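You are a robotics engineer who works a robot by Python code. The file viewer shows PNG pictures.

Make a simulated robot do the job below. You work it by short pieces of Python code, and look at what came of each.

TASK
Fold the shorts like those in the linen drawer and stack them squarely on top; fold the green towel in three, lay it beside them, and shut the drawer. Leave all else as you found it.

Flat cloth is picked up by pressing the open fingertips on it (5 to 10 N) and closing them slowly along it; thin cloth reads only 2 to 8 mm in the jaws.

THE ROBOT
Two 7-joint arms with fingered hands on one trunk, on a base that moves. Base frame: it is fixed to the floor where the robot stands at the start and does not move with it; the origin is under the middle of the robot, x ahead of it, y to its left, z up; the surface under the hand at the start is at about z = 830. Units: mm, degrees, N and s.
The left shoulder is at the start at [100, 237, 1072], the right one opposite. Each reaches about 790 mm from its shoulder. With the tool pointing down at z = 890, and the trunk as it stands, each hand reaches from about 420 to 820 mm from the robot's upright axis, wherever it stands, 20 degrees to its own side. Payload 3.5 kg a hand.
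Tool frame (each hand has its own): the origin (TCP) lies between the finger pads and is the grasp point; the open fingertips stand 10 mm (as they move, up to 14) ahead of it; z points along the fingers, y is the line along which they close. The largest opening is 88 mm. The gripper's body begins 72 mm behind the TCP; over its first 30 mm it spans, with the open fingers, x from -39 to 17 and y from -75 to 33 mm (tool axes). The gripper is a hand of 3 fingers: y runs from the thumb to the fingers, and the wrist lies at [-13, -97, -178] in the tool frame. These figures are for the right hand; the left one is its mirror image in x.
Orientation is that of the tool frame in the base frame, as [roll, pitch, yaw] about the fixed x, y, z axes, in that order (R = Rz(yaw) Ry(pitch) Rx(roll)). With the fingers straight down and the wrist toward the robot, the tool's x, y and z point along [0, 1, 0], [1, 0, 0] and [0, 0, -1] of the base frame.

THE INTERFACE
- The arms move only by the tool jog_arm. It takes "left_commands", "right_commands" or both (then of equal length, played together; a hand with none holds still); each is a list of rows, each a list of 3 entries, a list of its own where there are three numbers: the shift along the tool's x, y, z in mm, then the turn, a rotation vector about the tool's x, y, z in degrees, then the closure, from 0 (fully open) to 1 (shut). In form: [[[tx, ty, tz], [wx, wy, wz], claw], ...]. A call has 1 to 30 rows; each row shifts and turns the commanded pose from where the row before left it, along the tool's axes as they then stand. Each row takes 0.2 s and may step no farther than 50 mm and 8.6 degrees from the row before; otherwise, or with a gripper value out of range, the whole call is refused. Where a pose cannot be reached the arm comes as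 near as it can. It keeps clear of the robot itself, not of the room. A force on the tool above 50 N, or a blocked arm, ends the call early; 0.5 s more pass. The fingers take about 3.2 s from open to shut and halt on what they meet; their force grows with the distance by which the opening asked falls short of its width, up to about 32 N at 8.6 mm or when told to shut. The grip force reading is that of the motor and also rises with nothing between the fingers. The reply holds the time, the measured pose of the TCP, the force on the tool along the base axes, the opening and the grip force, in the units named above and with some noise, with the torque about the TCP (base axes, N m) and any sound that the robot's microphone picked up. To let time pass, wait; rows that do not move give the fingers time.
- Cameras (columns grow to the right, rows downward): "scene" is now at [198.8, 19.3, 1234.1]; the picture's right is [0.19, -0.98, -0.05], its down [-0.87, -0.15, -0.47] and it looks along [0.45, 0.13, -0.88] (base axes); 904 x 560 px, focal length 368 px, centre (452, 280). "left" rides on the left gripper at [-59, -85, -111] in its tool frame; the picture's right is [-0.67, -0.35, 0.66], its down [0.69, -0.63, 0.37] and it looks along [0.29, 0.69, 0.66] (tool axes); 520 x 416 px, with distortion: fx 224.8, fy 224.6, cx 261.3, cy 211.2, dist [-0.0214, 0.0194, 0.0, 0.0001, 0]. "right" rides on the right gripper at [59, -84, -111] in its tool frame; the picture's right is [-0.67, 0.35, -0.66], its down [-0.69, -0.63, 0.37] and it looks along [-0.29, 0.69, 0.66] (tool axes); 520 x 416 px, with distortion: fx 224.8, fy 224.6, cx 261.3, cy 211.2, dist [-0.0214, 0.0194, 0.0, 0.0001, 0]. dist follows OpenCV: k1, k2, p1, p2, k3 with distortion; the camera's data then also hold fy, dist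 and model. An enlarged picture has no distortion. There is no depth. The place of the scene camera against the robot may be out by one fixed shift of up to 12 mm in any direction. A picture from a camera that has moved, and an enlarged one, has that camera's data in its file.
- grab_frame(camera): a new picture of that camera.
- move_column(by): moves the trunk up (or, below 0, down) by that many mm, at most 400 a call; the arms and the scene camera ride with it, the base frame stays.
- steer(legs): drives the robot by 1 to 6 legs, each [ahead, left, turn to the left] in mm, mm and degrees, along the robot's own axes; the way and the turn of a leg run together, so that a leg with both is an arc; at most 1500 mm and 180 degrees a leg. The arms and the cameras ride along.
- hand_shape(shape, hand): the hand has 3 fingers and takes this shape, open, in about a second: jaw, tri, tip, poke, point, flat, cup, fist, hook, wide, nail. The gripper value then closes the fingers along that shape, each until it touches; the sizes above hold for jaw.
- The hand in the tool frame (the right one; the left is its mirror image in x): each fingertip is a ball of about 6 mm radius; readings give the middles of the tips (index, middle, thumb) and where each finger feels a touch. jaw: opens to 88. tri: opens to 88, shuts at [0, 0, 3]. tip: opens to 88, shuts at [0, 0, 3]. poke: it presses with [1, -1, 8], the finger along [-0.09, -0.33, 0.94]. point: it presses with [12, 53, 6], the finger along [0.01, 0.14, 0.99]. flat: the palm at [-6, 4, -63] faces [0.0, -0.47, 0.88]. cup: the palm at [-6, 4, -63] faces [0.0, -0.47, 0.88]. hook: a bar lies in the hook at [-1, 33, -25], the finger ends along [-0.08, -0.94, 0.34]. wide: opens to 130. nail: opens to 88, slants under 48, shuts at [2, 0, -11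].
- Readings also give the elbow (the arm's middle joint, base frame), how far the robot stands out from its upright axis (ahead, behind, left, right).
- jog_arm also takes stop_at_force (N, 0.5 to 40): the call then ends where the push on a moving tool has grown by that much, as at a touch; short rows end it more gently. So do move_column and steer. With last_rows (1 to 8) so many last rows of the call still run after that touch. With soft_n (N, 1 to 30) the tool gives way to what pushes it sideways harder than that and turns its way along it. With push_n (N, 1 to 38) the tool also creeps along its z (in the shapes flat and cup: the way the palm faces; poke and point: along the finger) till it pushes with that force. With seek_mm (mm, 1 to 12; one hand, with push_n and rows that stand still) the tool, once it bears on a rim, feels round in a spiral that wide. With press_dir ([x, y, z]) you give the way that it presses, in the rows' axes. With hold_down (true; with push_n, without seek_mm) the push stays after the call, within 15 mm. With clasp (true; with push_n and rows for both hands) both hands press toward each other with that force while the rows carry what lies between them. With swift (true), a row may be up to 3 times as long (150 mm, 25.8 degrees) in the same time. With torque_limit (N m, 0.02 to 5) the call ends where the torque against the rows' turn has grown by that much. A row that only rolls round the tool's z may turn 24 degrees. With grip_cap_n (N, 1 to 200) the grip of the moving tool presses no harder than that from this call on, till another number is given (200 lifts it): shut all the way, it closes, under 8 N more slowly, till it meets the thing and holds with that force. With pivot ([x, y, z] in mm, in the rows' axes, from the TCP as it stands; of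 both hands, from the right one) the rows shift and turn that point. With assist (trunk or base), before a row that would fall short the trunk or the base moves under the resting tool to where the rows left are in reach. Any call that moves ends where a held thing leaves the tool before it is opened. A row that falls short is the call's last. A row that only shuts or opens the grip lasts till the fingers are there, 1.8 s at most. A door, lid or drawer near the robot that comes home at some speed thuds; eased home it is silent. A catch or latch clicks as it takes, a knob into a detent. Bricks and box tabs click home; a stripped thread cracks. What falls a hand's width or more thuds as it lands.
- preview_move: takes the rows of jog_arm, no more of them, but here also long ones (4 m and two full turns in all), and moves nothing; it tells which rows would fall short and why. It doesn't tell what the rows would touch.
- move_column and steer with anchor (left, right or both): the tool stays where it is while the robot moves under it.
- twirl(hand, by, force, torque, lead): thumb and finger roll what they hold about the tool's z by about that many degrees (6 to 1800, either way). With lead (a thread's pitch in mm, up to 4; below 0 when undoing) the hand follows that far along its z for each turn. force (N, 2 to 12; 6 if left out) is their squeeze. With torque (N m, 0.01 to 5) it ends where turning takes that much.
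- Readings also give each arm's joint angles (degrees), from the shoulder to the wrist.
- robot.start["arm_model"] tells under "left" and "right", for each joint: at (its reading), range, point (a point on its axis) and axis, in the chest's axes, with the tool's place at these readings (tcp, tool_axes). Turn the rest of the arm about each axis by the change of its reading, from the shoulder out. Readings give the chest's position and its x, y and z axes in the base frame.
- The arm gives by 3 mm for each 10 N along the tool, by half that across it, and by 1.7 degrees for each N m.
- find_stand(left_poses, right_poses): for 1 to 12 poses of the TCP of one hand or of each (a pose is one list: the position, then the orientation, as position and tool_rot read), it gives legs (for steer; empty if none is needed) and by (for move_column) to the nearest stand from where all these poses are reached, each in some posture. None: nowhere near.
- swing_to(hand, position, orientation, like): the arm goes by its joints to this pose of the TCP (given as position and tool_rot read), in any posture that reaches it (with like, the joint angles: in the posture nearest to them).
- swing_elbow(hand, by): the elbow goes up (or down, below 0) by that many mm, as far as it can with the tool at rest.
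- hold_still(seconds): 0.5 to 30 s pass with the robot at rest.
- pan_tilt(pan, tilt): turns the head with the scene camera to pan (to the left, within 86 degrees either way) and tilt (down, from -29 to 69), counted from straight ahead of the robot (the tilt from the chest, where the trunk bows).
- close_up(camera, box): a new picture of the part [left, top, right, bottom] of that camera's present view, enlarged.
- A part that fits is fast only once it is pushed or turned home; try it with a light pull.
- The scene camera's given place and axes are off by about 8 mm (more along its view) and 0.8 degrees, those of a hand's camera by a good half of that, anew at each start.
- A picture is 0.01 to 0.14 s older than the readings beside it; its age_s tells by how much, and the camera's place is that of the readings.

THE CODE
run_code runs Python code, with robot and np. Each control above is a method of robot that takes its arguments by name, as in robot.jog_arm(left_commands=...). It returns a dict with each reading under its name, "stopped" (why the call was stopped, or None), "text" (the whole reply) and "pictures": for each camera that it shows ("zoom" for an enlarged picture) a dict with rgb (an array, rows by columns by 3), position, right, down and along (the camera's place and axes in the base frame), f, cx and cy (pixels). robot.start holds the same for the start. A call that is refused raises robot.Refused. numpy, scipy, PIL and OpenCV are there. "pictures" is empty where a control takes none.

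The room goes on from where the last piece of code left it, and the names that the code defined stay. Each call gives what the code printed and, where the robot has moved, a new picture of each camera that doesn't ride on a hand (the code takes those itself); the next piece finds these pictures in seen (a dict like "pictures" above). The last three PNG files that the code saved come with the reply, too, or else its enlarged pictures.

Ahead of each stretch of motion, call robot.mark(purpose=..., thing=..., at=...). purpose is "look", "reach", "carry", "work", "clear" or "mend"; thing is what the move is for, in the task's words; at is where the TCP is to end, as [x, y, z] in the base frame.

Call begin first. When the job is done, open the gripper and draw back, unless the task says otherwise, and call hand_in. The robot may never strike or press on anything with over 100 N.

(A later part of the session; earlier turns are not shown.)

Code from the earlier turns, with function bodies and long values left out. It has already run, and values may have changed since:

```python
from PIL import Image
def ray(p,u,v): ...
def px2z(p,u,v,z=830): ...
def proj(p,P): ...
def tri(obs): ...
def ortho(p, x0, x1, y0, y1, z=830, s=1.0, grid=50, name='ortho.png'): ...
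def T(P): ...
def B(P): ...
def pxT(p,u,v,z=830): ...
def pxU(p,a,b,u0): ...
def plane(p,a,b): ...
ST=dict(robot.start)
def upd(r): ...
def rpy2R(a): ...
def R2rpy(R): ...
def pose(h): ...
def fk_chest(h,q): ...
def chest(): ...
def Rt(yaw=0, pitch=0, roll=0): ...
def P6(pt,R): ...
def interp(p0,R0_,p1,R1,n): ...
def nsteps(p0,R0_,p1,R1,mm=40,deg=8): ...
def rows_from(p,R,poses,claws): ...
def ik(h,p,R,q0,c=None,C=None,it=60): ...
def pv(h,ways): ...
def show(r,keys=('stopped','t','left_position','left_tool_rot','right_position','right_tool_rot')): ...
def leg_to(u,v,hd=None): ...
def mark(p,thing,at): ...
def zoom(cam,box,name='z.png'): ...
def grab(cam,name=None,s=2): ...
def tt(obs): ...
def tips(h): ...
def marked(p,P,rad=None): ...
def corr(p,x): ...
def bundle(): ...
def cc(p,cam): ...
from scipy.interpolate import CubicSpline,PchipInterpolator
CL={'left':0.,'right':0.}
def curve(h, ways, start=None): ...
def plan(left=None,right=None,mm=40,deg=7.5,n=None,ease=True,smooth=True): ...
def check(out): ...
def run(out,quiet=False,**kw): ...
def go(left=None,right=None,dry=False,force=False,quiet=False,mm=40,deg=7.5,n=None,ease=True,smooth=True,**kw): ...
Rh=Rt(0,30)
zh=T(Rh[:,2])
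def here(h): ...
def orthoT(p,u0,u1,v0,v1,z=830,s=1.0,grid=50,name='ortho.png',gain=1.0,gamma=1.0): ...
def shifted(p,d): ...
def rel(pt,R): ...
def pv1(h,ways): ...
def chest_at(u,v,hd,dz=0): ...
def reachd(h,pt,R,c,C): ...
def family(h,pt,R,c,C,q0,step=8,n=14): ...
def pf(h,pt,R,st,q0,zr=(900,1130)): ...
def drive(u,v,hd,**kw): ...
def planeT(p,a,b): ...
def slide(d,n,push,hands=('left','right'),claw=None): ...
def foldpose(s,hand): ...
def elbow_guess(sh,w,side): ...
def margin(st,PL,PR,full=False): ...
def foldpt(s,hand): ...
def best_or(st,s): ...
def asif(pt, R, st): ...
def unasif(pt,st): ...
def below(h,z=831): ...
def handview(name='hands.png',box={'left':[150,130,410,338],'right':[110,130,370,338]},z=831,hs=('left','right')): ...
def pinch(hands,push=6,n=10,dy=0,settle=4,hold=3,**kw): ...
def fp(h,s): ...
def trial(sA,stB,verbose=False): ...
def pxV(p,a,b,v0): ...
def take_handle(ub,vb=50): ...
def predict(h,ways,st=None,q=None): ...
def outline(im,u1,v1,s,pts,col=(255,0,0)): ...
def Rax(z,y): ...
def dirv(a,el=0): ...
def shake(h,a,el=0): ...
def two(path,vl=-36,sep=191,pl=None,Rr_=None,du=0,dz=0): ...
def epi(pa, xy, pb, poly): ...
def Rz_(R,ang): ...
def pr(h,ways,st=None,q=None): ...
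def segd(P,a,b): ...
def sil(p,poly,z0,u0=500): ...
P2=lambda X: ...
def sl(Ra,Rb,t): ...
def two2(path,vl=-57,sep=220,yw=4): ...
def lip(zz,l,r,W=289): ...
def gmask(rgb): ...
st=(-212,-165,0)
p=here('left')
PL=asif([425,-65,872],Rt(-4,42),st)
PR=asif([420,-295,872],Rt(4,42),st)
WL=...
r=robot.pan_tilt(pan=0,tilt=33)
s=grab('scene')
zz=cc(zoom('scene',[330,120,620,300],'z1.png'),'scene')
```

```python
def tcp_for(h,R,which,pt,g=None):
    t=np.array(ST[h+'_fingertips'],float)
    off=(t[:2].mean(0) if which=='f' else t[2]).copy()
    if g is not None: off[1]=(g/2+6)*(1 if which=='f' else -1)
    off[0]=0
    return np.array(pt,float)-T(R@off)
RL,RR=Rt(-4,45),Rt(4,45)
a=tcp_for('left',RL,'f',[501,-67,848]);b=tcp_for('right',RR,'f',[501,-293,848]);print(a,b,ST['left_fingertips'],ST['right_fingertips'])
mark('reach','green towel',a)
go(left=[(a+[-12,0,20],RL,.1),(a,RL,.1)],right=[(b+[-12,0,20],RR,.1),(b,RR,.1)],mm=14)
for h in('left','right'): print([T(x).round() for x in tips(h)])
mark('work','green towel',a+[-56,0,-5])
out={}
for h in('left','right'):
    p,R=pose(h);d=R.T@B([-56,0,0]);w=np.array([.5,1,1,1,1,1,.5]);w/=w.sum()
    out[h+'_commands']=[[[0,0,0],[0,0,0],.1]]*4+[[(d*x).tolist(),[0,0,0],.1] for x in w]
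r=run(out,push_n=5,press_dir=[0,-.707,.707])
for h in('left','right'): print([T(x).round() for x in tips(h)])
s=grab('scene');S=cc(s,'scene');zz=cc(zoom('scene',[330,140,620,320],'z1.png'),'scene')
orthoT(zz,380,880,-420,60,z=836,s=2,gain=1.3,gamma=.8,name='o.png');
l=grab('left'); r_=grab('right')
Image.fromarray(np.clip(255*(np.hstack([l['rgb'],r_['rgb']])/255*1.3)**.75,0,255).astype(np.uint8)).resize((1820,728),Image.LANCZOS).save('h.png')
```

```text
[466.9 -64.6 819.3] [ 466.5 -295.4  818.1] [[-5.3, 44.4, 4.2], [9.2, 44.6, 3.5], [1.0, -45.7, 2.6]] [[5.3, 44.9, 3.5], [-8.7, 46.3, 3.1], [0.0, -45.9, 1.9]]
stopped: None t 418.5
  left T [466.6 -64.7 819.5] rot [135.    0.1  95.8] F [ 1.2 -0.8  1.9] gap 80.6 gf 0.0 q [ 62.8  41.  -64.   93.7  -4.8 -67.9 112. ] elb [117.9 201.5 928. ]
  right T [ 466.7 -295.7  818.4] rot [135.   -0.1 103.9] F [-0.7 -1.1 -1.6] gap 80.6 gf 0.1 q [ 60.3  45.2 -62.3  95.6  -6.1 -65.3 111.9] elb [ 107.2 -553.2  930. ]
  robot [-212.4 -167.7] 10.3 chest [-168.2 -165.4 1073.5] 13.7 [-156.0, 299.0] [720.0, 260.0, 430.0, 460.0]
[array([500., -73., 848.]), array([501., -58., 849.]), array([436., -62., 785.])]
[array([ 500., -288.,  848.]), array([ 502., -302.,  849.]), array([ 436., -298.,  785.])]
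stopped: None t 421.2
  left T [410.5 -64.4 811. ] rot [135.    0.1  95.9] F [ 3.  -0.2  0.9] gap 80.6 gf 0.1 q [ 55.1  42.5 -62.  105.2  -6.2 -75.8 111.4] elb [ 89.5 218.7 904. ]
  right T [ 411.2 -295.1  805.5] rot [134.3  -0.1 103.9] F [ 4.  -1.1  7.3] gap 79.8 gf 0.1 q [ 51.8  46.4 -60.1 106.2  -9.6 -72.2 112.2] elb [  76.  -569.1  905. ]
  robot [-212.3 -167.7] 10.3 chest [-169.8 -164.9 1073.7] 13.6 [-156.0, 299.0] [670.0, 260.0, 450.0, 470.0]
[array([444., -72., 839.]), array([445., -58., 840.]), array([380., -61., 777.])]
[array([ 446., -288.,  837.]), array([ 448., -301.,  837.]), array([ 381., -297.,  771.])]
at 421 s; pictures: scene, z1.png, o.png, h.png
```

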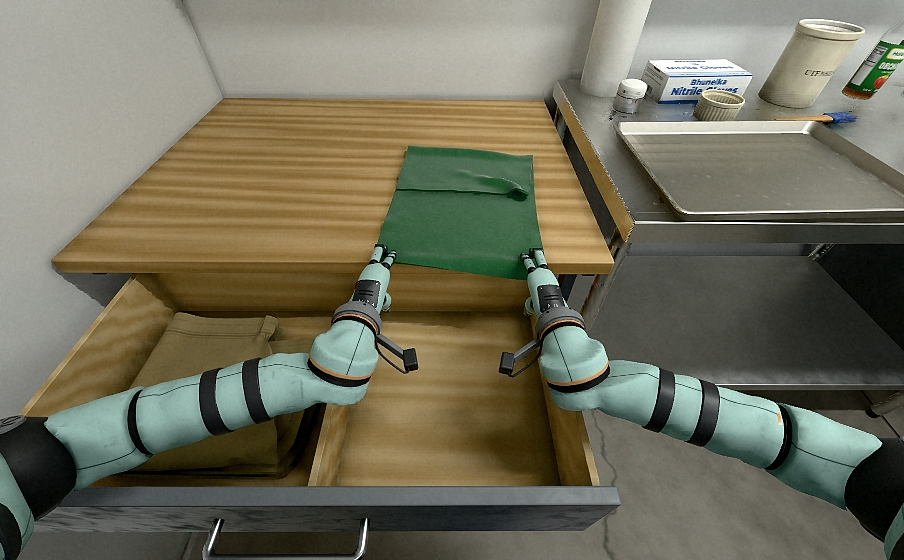

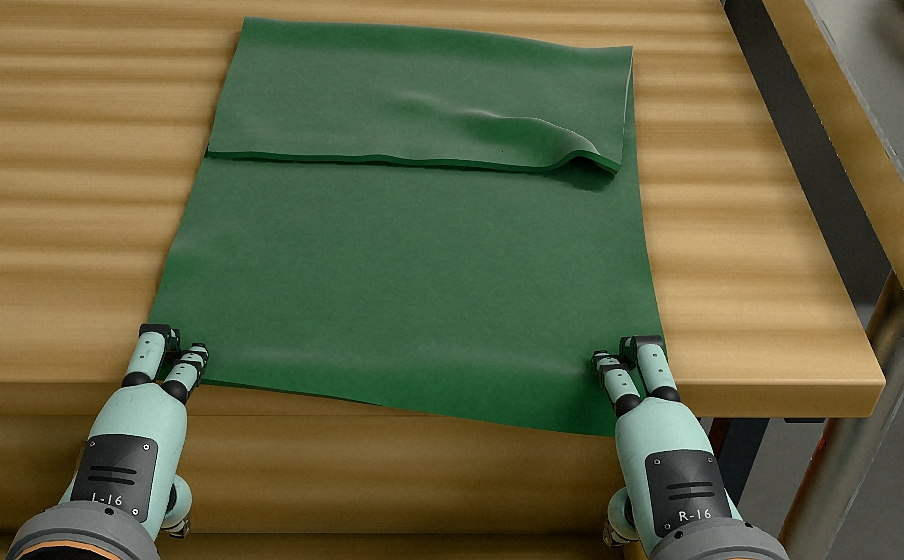

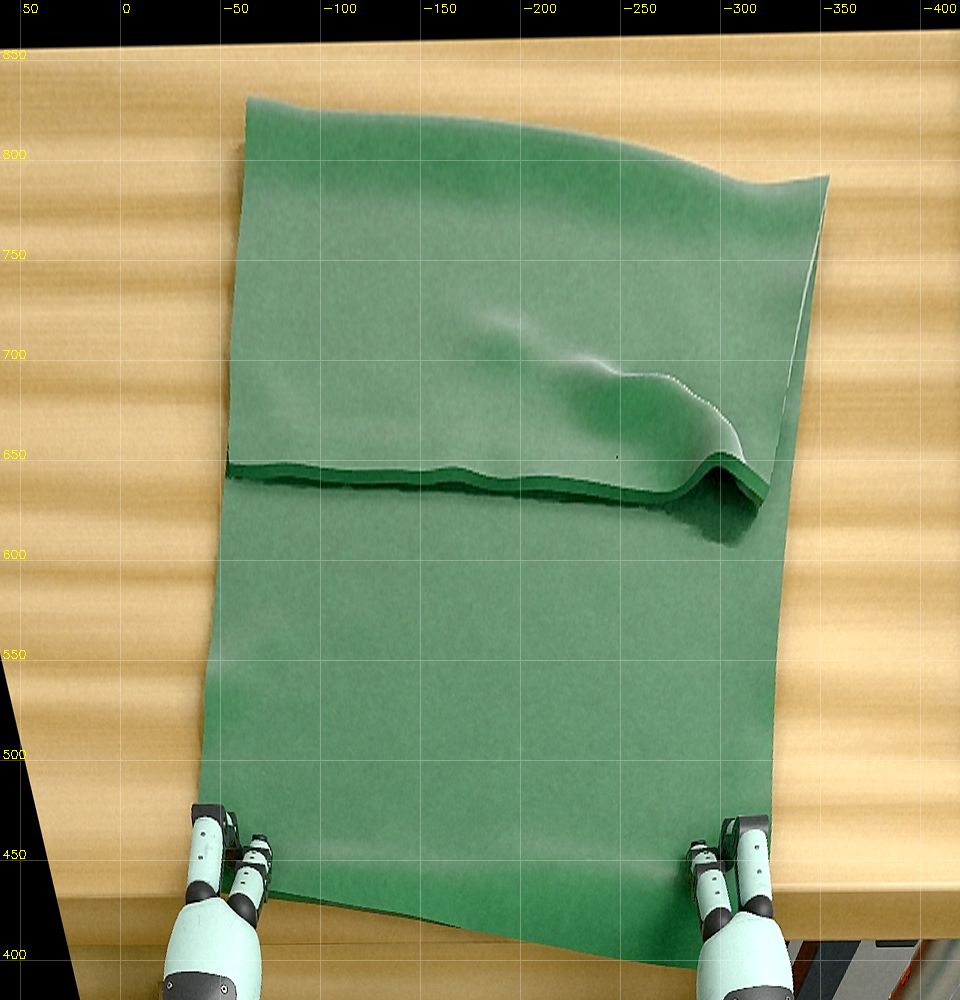

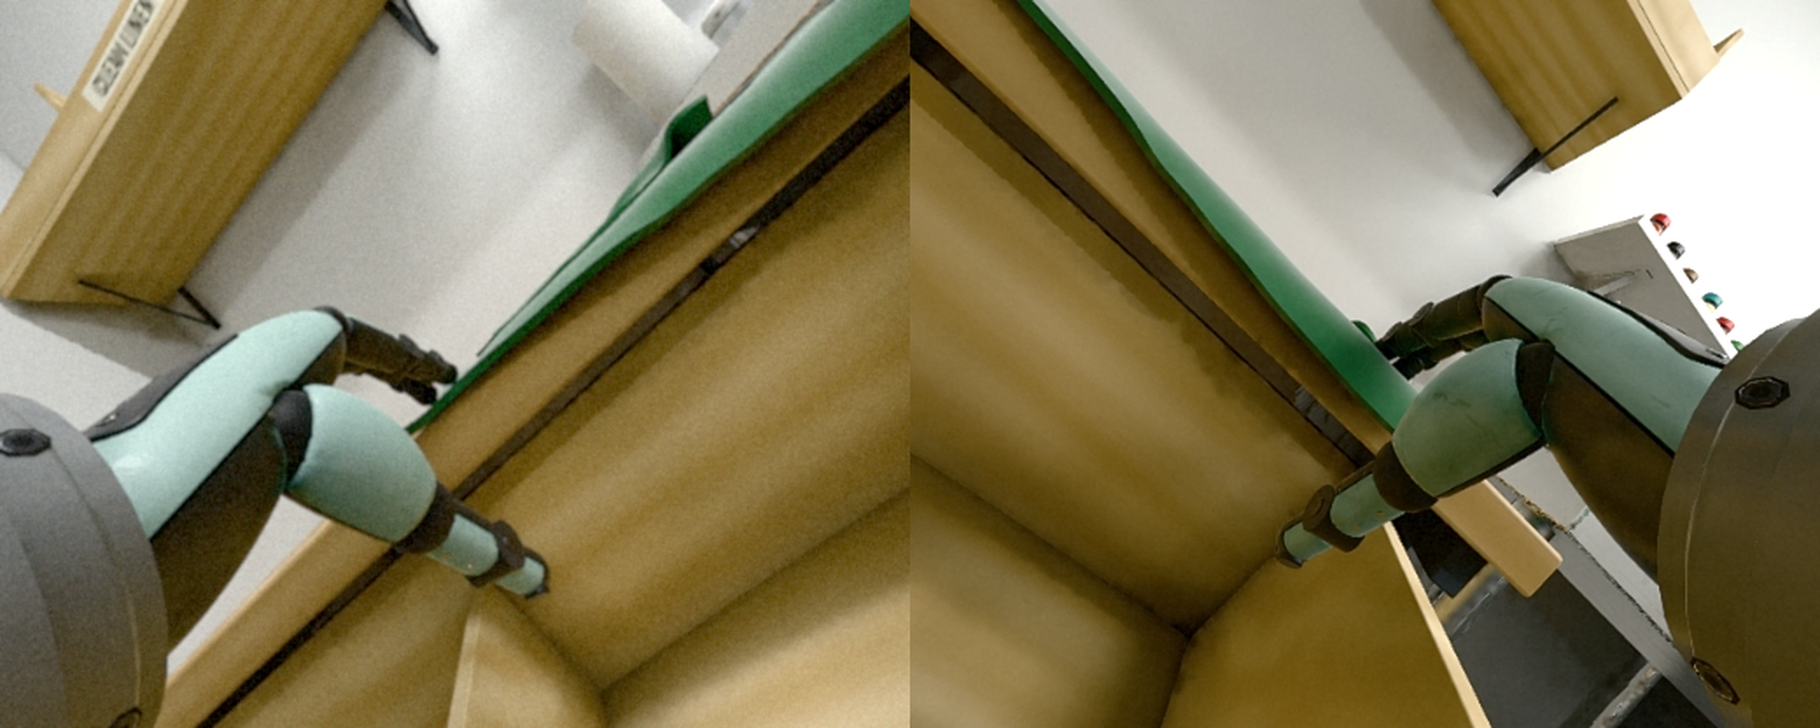

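```python
p=here('left');mark('mend','green towel',p+[0,0,-5])
go(left=[(p+[8,0,8],RL,.1),(p+[24,0,8],RL,.1),(p+[30,0,2],RL,.1),(p+[30,0,-5.5],RL,.1)],mm=10,quiet=True)
print(here('left'),T(ST['left_wrist_force']),[T(x).round() for x in tips('left')])
R=pose('left')[1];d=R.T@B([-29,0,0])
r=run({'left_commands':[[(d*x).tolist(),[0,0,0],.1] for x in(.15,.25,.25,.25,.1)]})
s=grab('scene');S=cc(s,'scene');zz=cc(zoom('scene',[330,140,620,320],'z1.png'),'scene')
orthoT(zz,380,880,-420,60,z=836,s=2,gain=1.3,gamma=.8,name='o.png');
l=grab('left'); r_=grab('right')
Image.fromarray(np.clip(255*(np.hstack([l['rgb'],r_['rgb']])/255*1.3)**.75,0,255).astype(np.uint8)).resize((1820,728),Image.LANCZOS).save('h.png')
```

```text
[439.6 -64.3 806.9] [0.5 0.1 4.7] [array([475., -71., 838.]), array([475., -58., 839.]), array([409., -61., 773.])]
stopped: None t 424.4
  left T [411.  -64.1 807.7] rot [134.7  -0.2  96.2] F [3.6 0.6 4.3] gap 80.2 gf 0.0 q [ 54.5  41.7 -61.6 104.2  -7.3 -75.6 111.1] elb [ 88. 216. 900.]
  right T [ 409.7 -294.8  807.4] rot [134.   -0.1 104. ] F [ 1.6 -0.4  8.6] gap 80.6 gf 0.1 q [ 51.7  46.5 -60.1 106.4  -9.8 -72.2 112.3] elb [  75.8 -569.9  905. ]
  robot [-212.4 -167.6] 10.3 chest [-170.9 -164.9 1073.7] 13.6 [-156.0, 299.0] [670.0, 260.0, 450.0, 470.0]
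at 425 s; pictures: scene, z1.png, o.png, h.png
```

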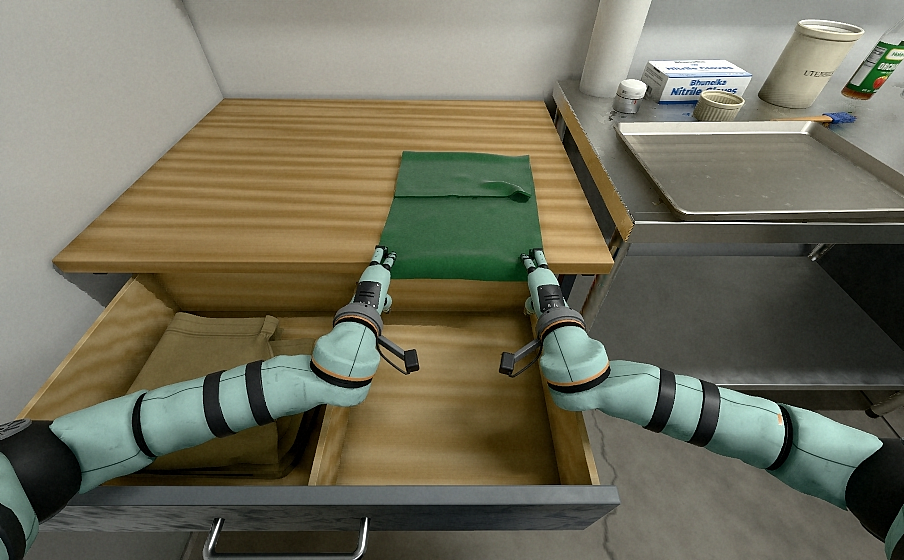

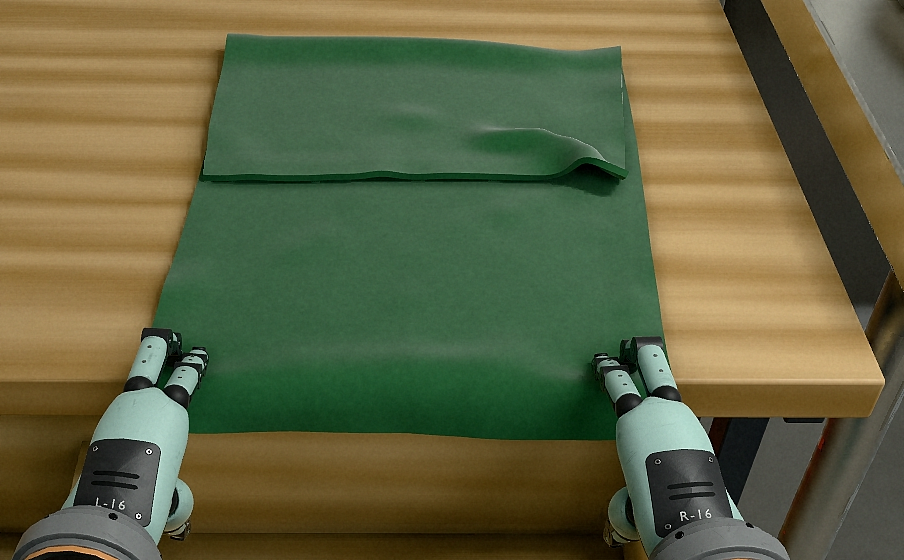

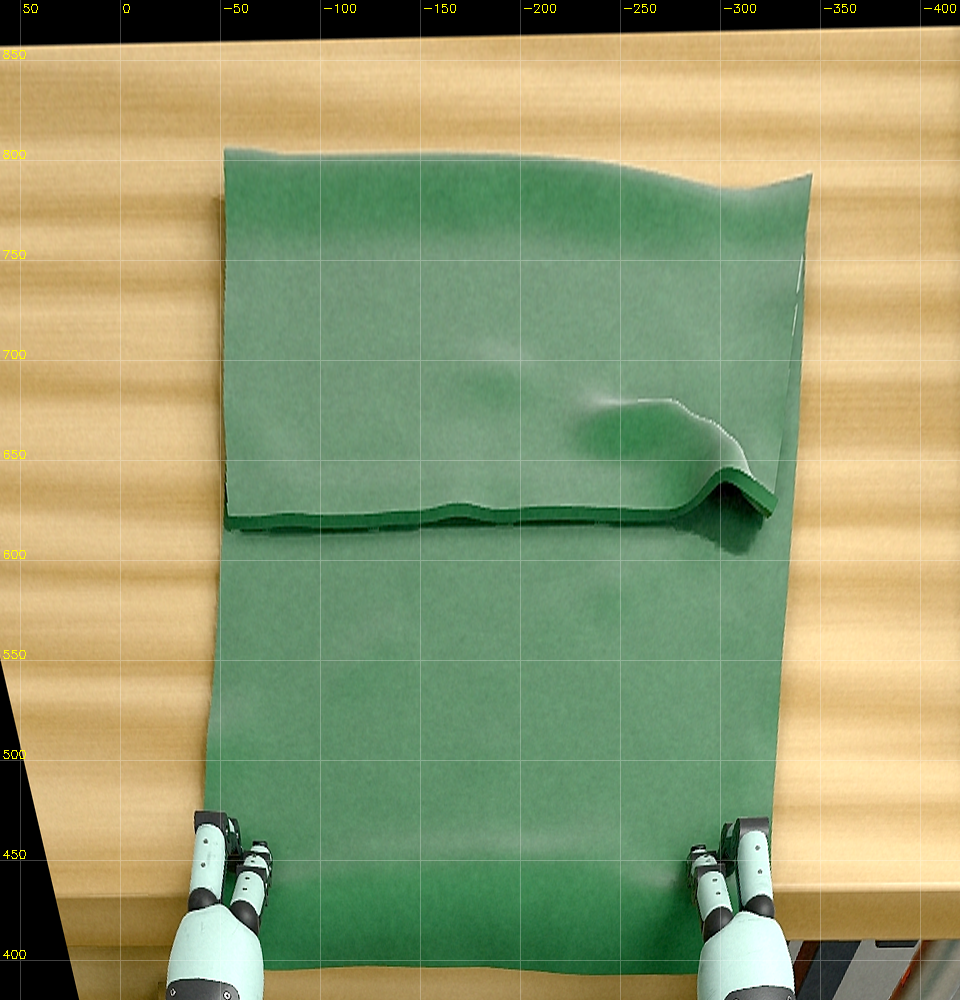

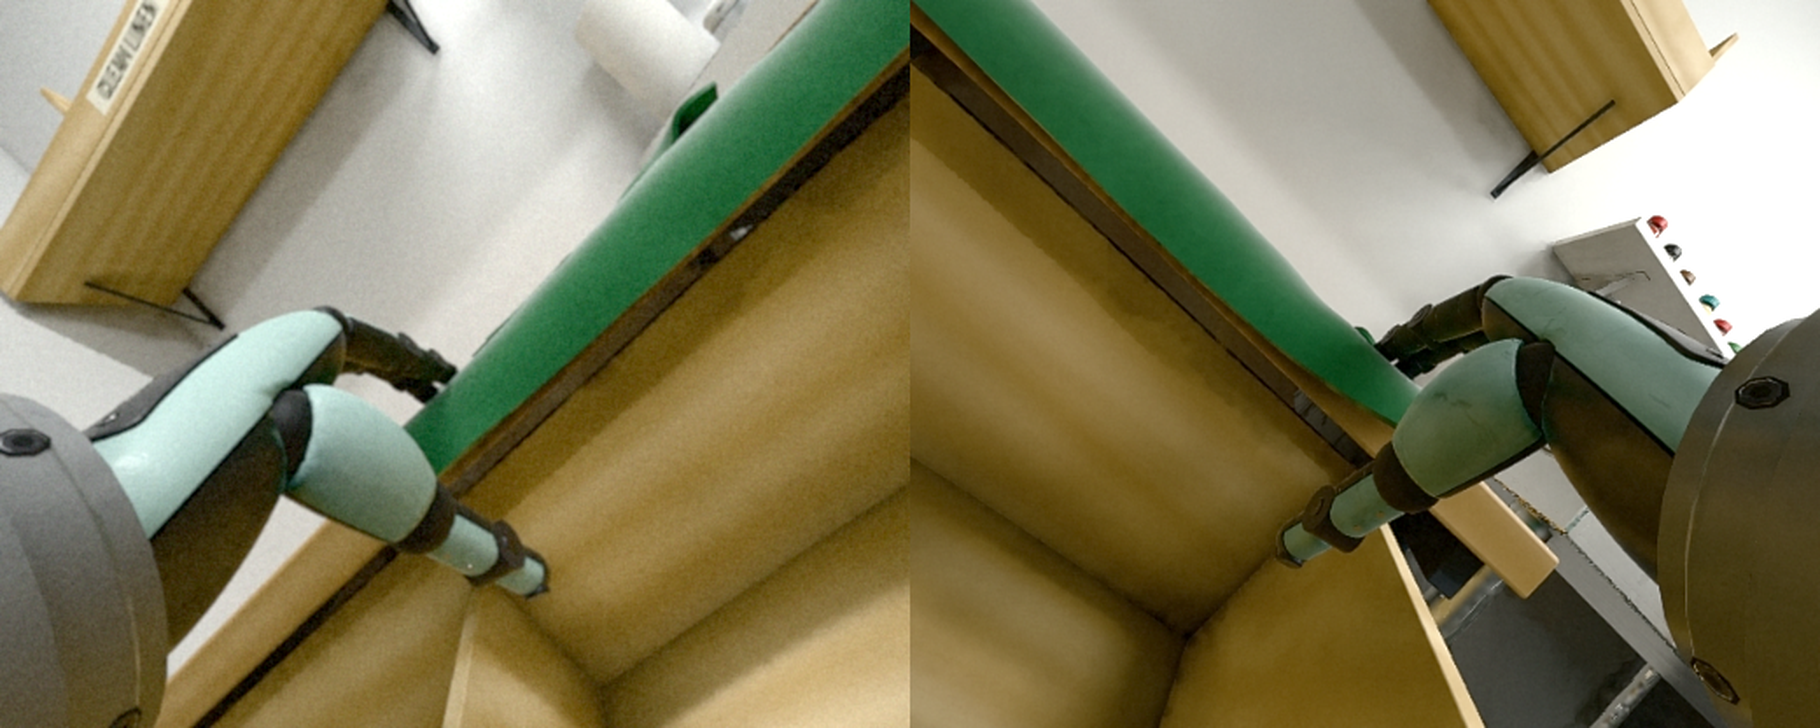

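```python
Ll=cc(l,'left');Rr=cc(r_,'right')
EL=np.array([(440,476),(460,455),(510,410),(600,325),(750,190),(905,52)])/1.75
ER=np.array([(492,428),(470,415),(420,388),(370,345),(300,285),(150,158),(5,35)])/1.75
for xy in [(195,433),(240,432),(300,432)]: print('L',epi(zz,xy,Ll,EL))
for xy in [(612,439),(570,439),(500,439)]: print('R',epi(zz,xy,Rr,ER))
# table's edge by the same means
print('edge',pxT(zz,60,382,831),pxT(zz,760,380,831))
za=cc(zoom('left',[190,190,330,302],None),'left');zb=cc(zoom('right',[190,170,330,282],None),'right')
Image.fromarray(np.clip(255*(np.hstack([za['rgb'],zb['rgb']])/255*1.3)**.75,0,255).astype(np.uint8)).resize((1820,728),Image.LANCZOS).save('h.png')
```

```text
L (np.float64(0.10055502686322831), array([419.8, -69.3, 809.5]), array([275. , 249.1]))
L (np.float64(0.2829786685751494), array([421.5, -93.6, 808.7]), array([301. , 225.2]))
L (np.float64(0.018544761774171224), array([ 422.1, -125.9,  808.5]), array([336.8, 191.5]))
R (np.float64(0.14088608087029794), array([ 412.1, -292.4,  816. ]), array([260.8, 233. ]))
R (np.float64(0.06313362552981343), array([ 416.4, -271.3,  811.1]), array([233.2, 215.9]))
R (np.float64(0.19989046678760436), array([ 418. , -234.1,  808.8]), array([189.7, 178.5]))
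edge [436.1   2.4 831. ] [ 442.7 -374.2  831. ]
at 425 s; pictures: h.png
```

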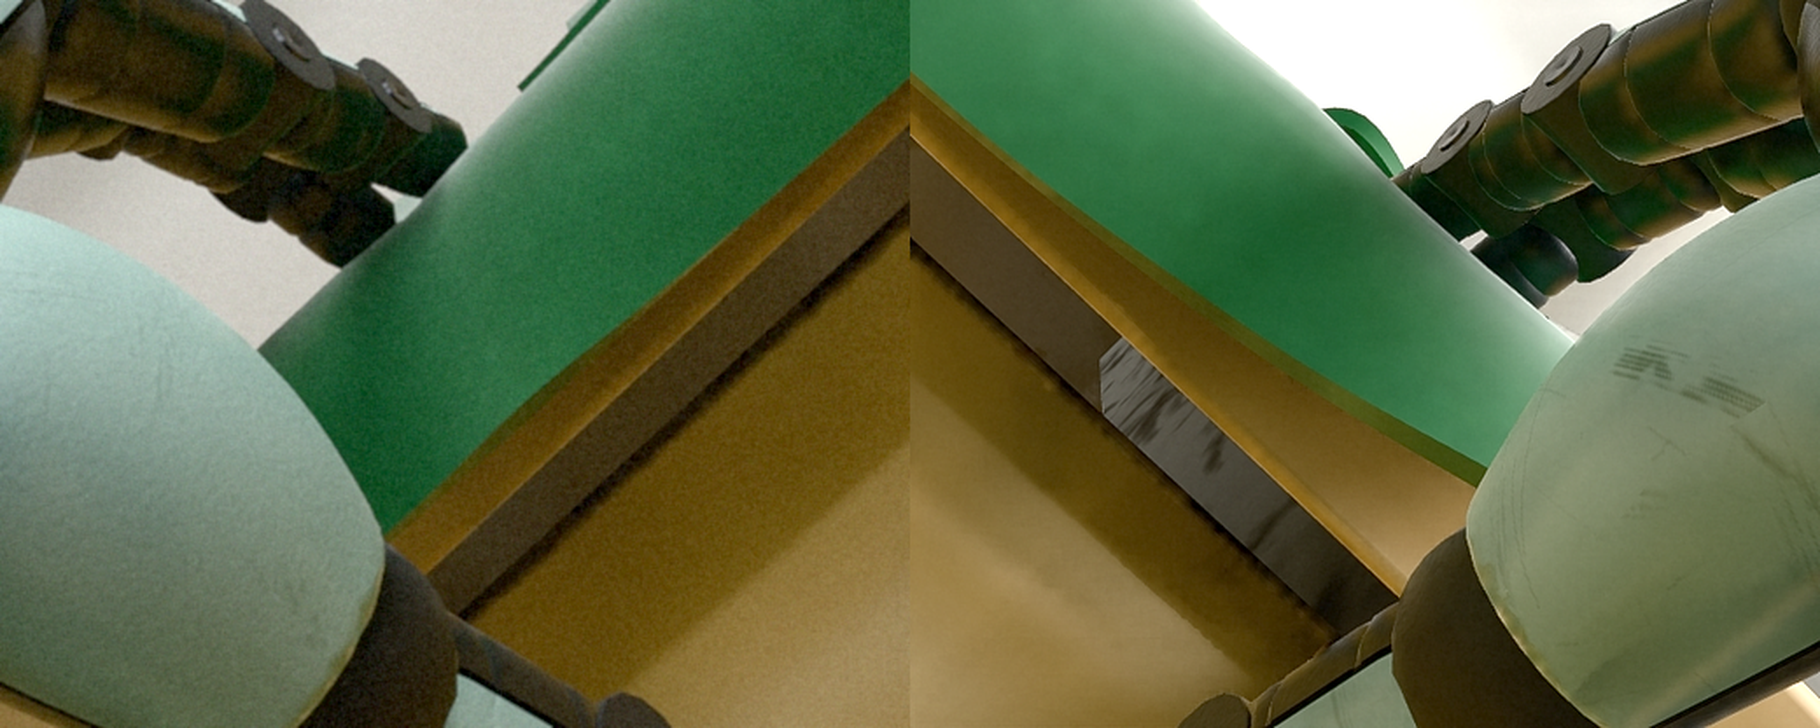

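```python
def claw_of(g): return float(np.clip(np.interp(g,[0,12,24,35,50.6,62.6,80.6,88],[1,.86,.73,.6,.42,.3,.1,0]),0,1))
def thumb_rows(h,way,v,yaw,per):
    # way: (u,z of thumb tip, pitch, gap); per: rows for each stretch
    p0,R0=pose(h);g0=ST[h+'_finger_gap'];t0=T(tips(h)[2])
    pit0=np.degrees(np.arcsin(np.hypot(*R0[:2,2])))
    W=np.array([(t0[0],t0[2],pit0,g0)]+list(way),float);k=np.r_[0,np.cumsum(per)]
    X=PchipInterpolator(k,W)(np.arange(1,k[-1]+1));v0=here(h)[1];poses=[];cl=[]
    for i,(u,z,pt,g) in enumerate(X):
        R=Rt(yaw,pt);off=T(R@np.array([0,-(g/2+5.5),2.]))
        poses.append((B([u-off[0],v0+(v-v0)*min(1,(i+1)/per[0]),z-off[2]]),R));cl.append(claw_of(g))
    return rows_from(p0,R0,poses,cl),poses
way=[(400,788,49,62),(428,796,55,37),(424,807,55,37),(417,819,55,37),(416,830,55,37),(428,835,55,37)]
per=[4,6,2,2,2,3]
rl,pl=thumb_rows('left',way,-66,-4,per);rr,pr_=thumb_rows('right',[(u+1,z+1,p_,g) for u,z,p_,g in way],-294,4,per)
for (p_,R),row in zip(pl,rl):
    g=np.interp(row[2],[0,.1,.3,.42,.6,.73],[88,80.6,62.6,50.6,35,24])
    print(T(p_).round(),'finger',T(p_+R@[0,g/2+5.5,3]).round()[[0,2]],round(row[2],2))
out={'left_commands':rl,'right_commands':rr};print(check(out))
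```

```text
[414. -65. 810.] finger [446. 840.] 0.16
[417. -65. 813.] finger [447. 841.] 0.21
[420. -66. 816.] finger [448. 842.] 0.26
[422. -66. 817.] finger [449. 842.] 0.31
[426. -66. 817.] finger [450. 841.] 0.35
[429. -66. 817.] finger [451. 839.] 0.41
[433. -66. 816.] finger [453. 837.] 0.47
[437. -66. 815.] finger [455. 835.] 0.52
[439. -66. 815.] finger [456. 834.] 0.56
[440. -66. 817.] finger [456. 835.] 0.58
[439. -66. 821.] finger [455. 839.] 0.58
[436. -66. 828.] finger [452. 846.] 0.58
[432. -66. 834.] finger [448. 852.] 0.58
[429. -66. 840.] finger [445. 858.] 0.58
[428. -66. 846.] finger [445. 864.] 0.58
[428. -66. 851.] finger [444. 869.] 0.58
[430. -66. 853.] finger [446. 871.] 0.58
[434. -66. 855.] finger [450. 873.] 0.58
[440. -66. 856.] finger [456. 874.] 0.58
every row is in reach
at 425 s; pictures: scene
```

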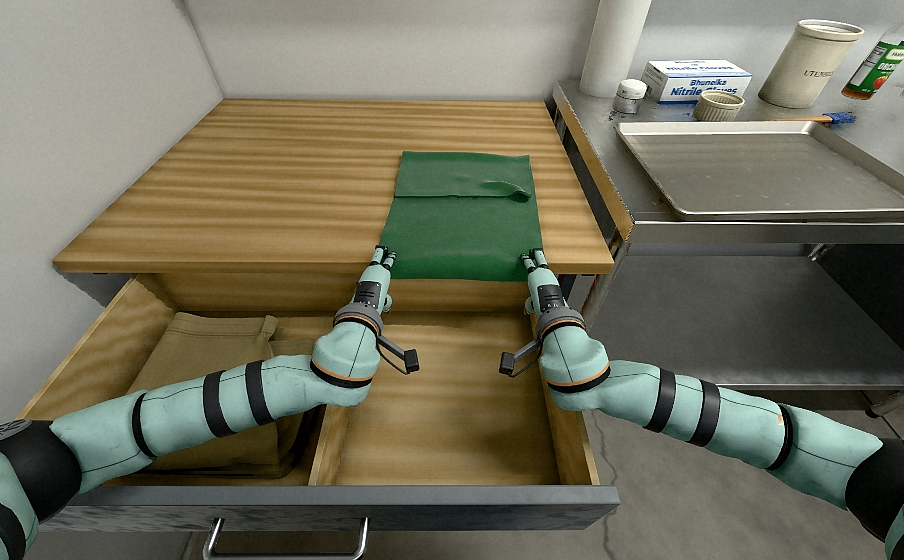

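```python
way=[(396,785,48,72),(428,796,55,52),(424,807,55,44),(417,819,55,37),(416,830,55,33),(428,835,55,33)]
per=[3,6,2,2,2,3]
rl,pl=thumb_rows('left',way,-66,-4,per);rr,pr_=thumb_rows('right',[(u+1,z+1,p_,g) for u,z,p_,g in way],-294,4,per)
for rows,h,dz in((rl,'left',2),(rr,'right',3.5)):
    rows[0][0]=(np.array(rows[0][0])+pose(h)[1].T@np.array([0,0,dz])).tolist()
print([T(p_+R@[0,np.interp(row[2],[0,.1,.3,.42,.6,.73],[88,80.6,62.6,50.6,35,24])/2+5.5,3]).round()[2] for (p_,R),row in zip(pl,rl)])
mark('reach','green towel',T(pl[-1][0]))
run({'left_commands':rl,'right_commands':rr})
for h in('left','right'): print([T(x).round() for x in tips(h)])
za=cc(zoom('left',[170,170,350,314],None),'left');zb=cc(zoom('right',[170,170,350,314],None),'right')
Image.fromarray(np.clip(255*(np.hstack([za['rgb'],zb['rgb']])/255*1.3)**.75,0,255).astype(np.uint8)).resize((1820,728),Image.LANCZOS).save('h.png')
zz=cc(zoom('scene',[330,140,620,320],'z1.png'),'scene')
```

```text
[np.float64(841.0), np.float64(844.0), np.float64(846.0), np.float64(847.0), np.float64(848.0), np.float64(848.0), np.float64(848.0), np.float64(847.0), np.float64(847.0), np.float64(849.0), np.float64(851.0), np.float64(854.0), np.float64(858.0), np.float64(862.0), np.float64(865.0), np.float64(868.0), np.float64(870.0), np.float64(870.0)]
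stopped: None t 428.8
  left T [440.5 -66.5 854.4] rot [125.4  -0.1  95.9] F [ 1.  -2.1 -0.3] gap 31.7 gf 0.0 q [ 57.7  41.6 -60.9 101.4 -15.6 -73.3 114.7] elb [100.5 211.7 912. ]
  right T [ 442.3 -294.8  853. ] rot [125.9   0.2 103.9] F [-1.5 -0.  -2.1] gap 33.6 gf 0.0 q [ 54.5  45.7 -57.8 103.2 -16.5 -69.5 113.6] elb [  87.2 -562.8  914. ]
  robot [-212.4 -167.7] 10.3 chest [-168.7 -165.3 1074.2] 13.7 [-156.0, 299.0] [680.0, 260.0, 440.0, 470.0]
[array([455., -72., 870.]), array([458., -58., 871.]), array([429., -66., 833.])]
[array([ 457., -289.,  869.]), array([ 459., -303.,  870.]), array([ 430., -296.,  833.])]
at 429 s; pictures: scene, h.png, z1.png
```

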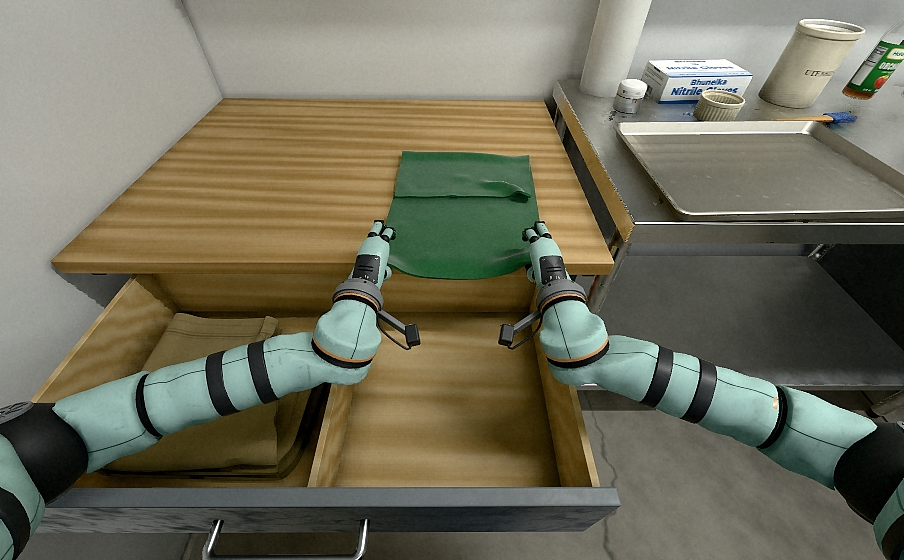

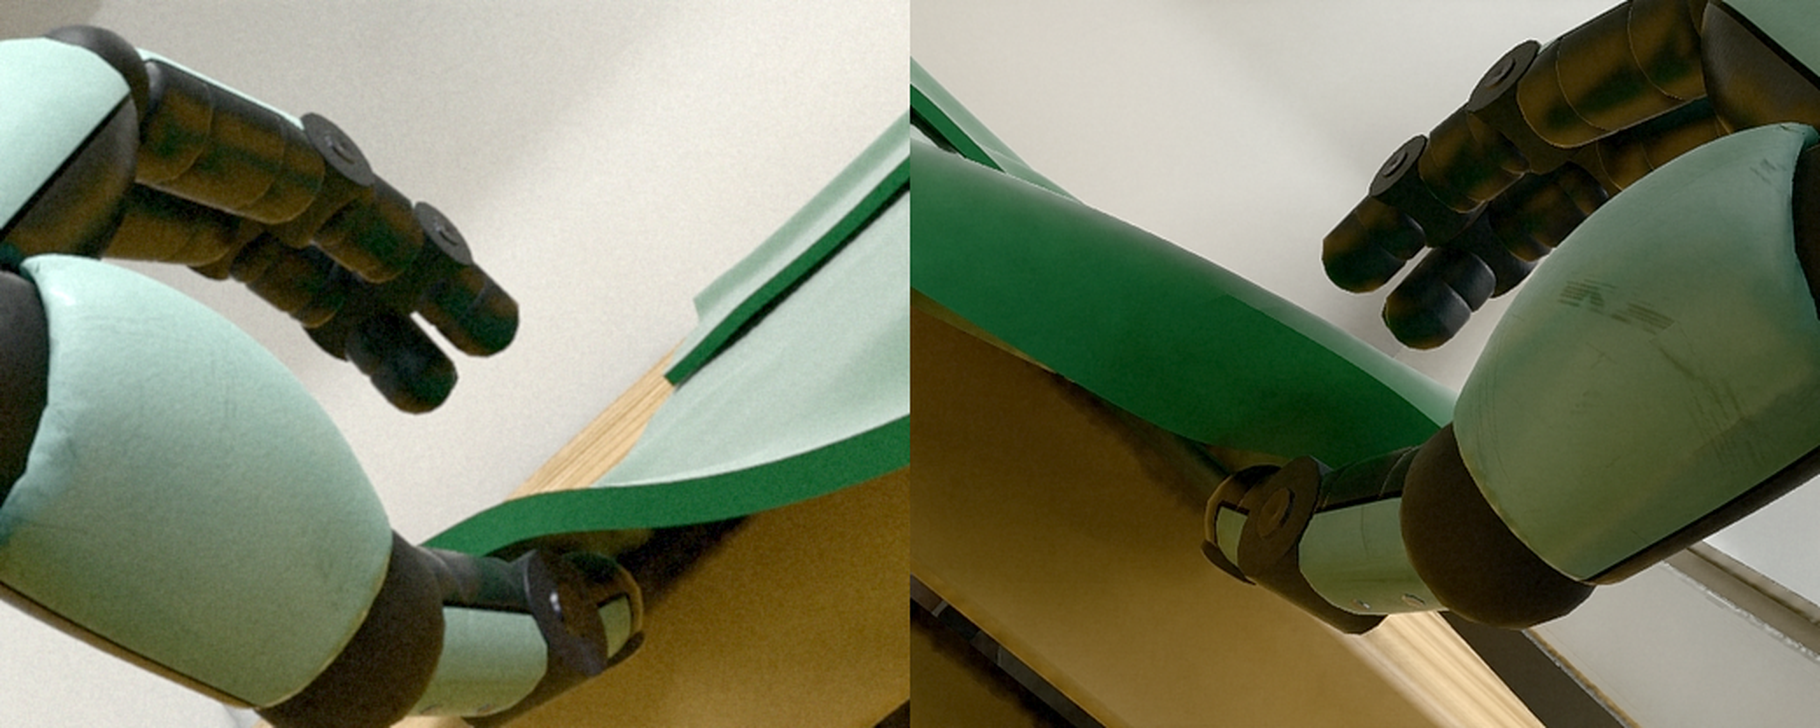

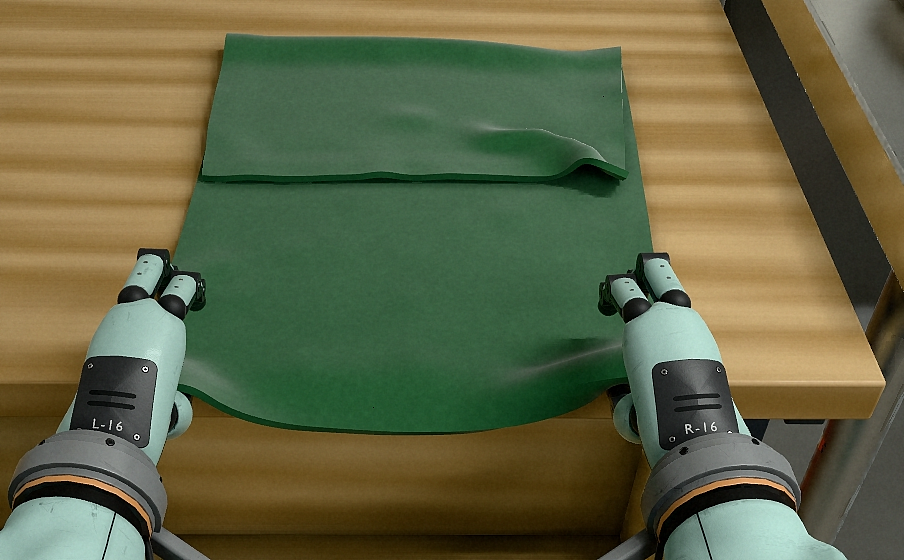

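```python
zb=cc(zoom('right',[200,220,300,300],None),'right');zs=cc(zoom('scene',[480,225,580,287],None),'scene')
g=lambda a:np.clip(255*(a/255*1.6)**.7,0,255).astype(np.uint8)
Image.fromarray(g(zb['rgb'])).resize((1040,832),Image.LANCZOS).save('z1.png');Image.fromarray(g(zs['rgb'])).save('z2.png')
r_=grab('right');Image.fromarray(g(r_['rgb'])).resize((1040,832),Image.LANCZOS).save('r0.png');Rr=cc(r_,'right')
```

```text
at 429 s; pictures: z1.png, z2.png, r0.png
```

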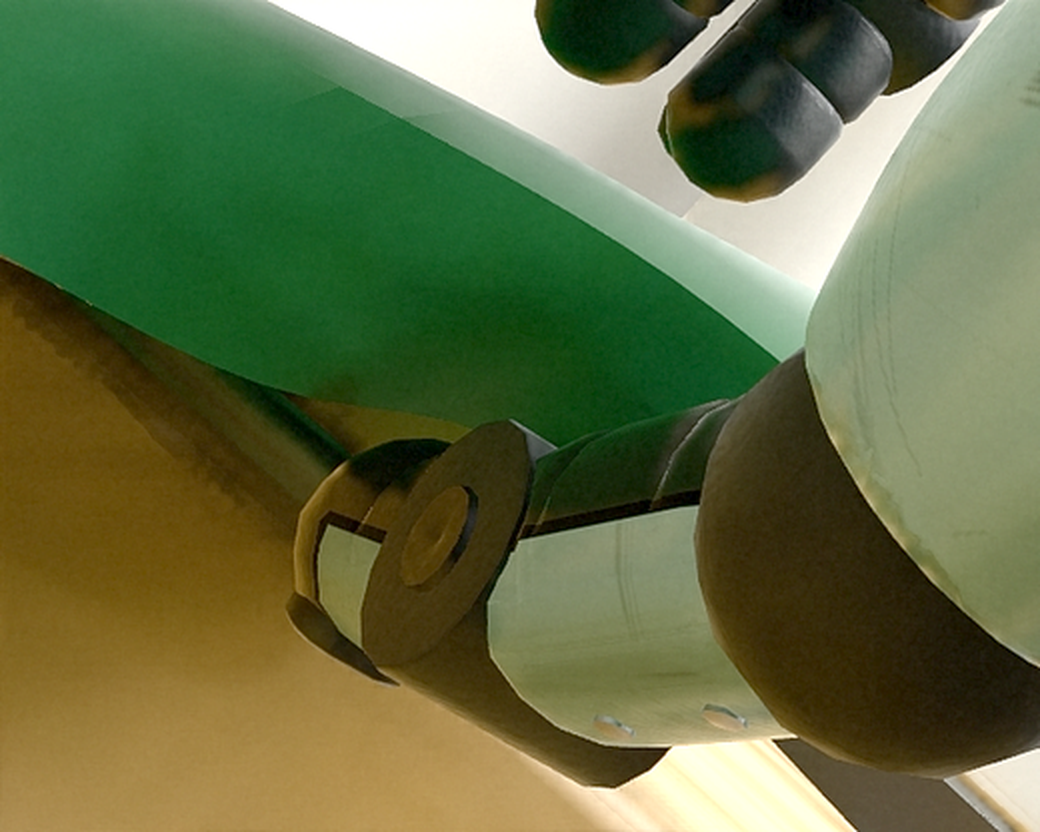

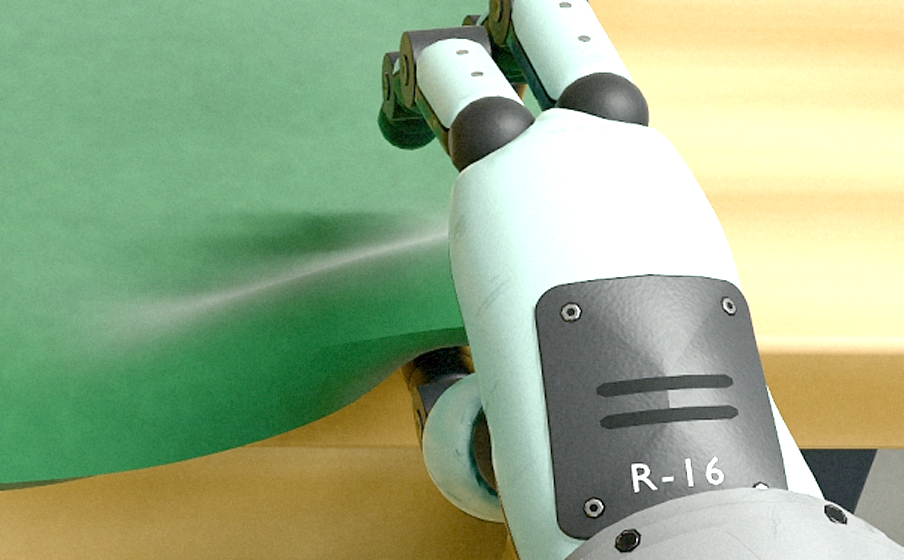

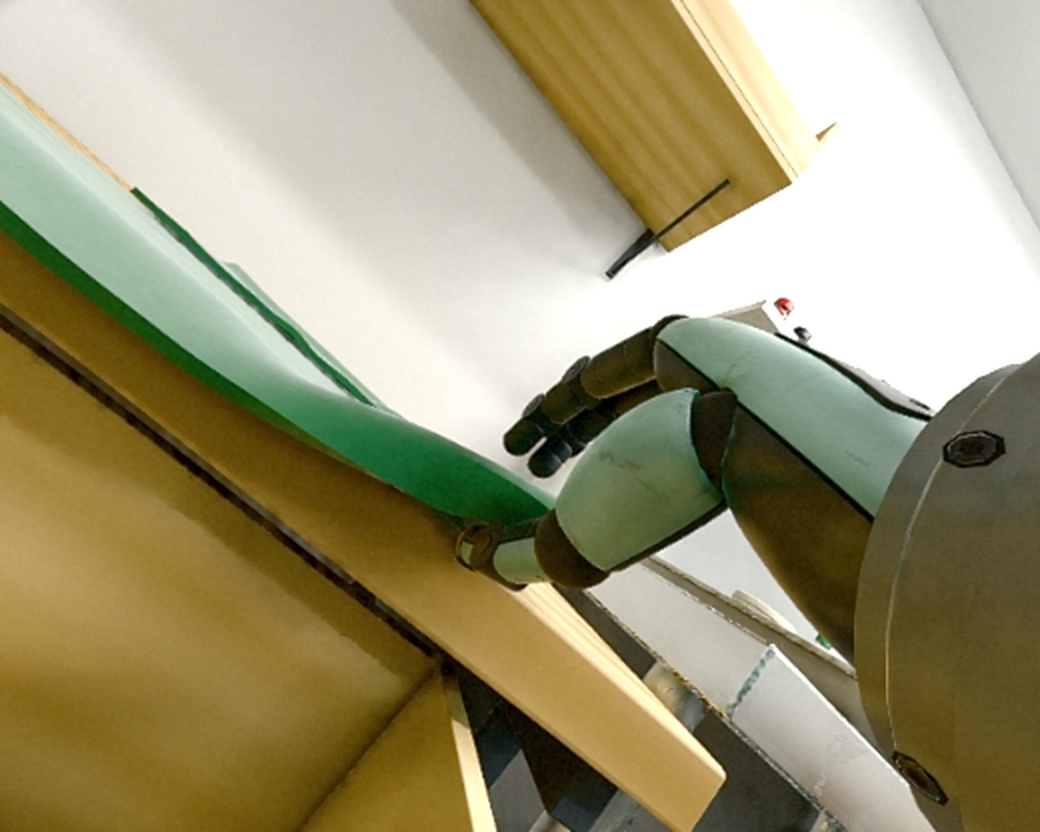

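```python
p=here('right');mark('mend','green towel',p+[-15,0,10])
go(right=[(p+[-9,0,0],None,CL['right']),(p+[-15,0,4],None,CL['right']),(p+[-15,0,11],None,CL['right'])],mm=7,quiet=True)
print([T(x).round() for x in tips('right')])
def look_r():
    zb=cc(zoom('right',[170,190,320,310],None),'right');zs=cc(zoom('scene',[480,225,580,287],None),'scene')
    a=np.array(Image.fromarray(g(zb['rgb'])).resize((700,560),Image.LANCZOS));Image.fromarray(np.hstack([a,g(zs['rgb'])[:560]])).save('z1.png')
look_r()
```

```text
[array([ 442., -289.,  880.]), array([ 443., -303.,  880.]), array([ 414., -295.,  844.])]
at 430 s; pictures: scene, z1.png
```

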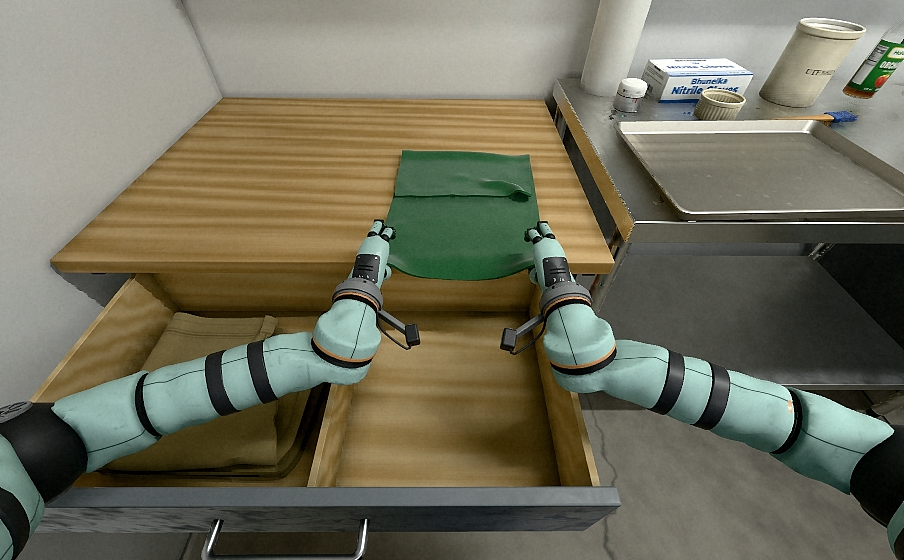

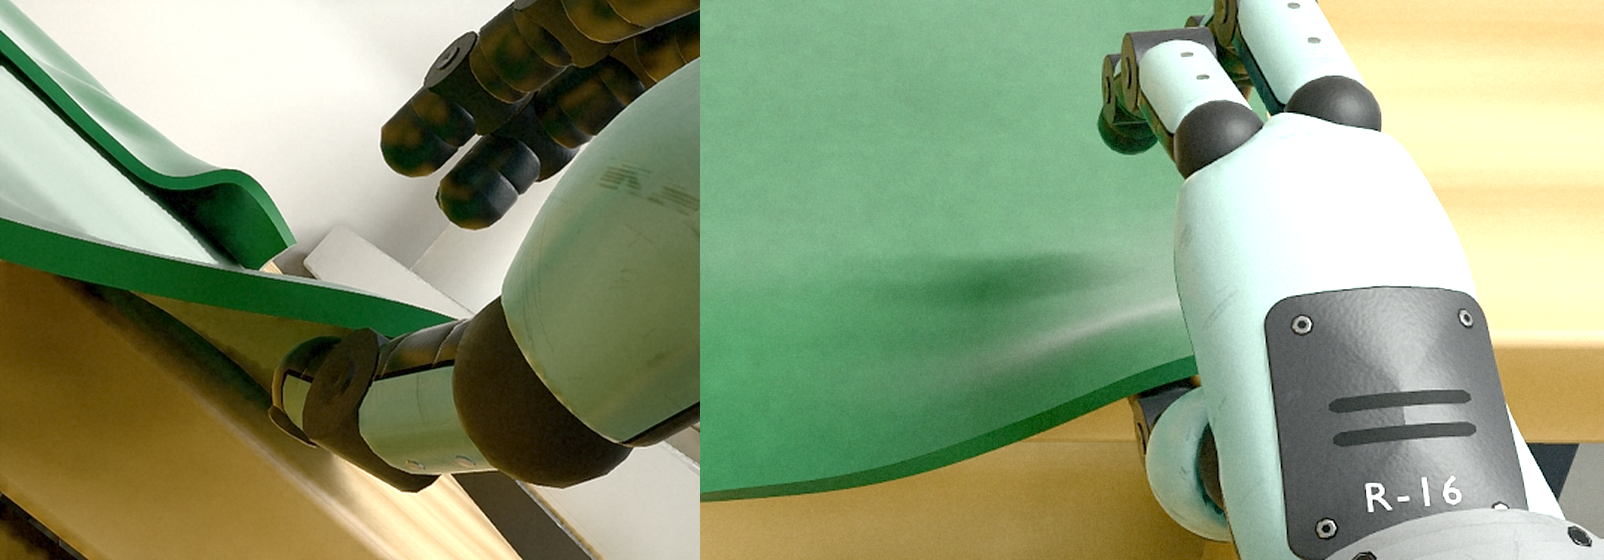

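```python
rr,pr_=thumb_rows('right',[(421,843,61,33.6),(430,839,62,33.6)],-294.5,4,[2,3])
for row in rr: row[2]=CL['right']
mark('reach','green towel',T(pr_[-1][0]))
run({'right_commands':rr},quiet=True)
print([T(x).round() for x in tips('right')]);look_r()
```

```text
[array([ 451., -289.,  878.]), array([ 453., -302.,  879.]), array([ 429., -295.,  839.])]
at 431 s; pictures: scene, z1.png
```

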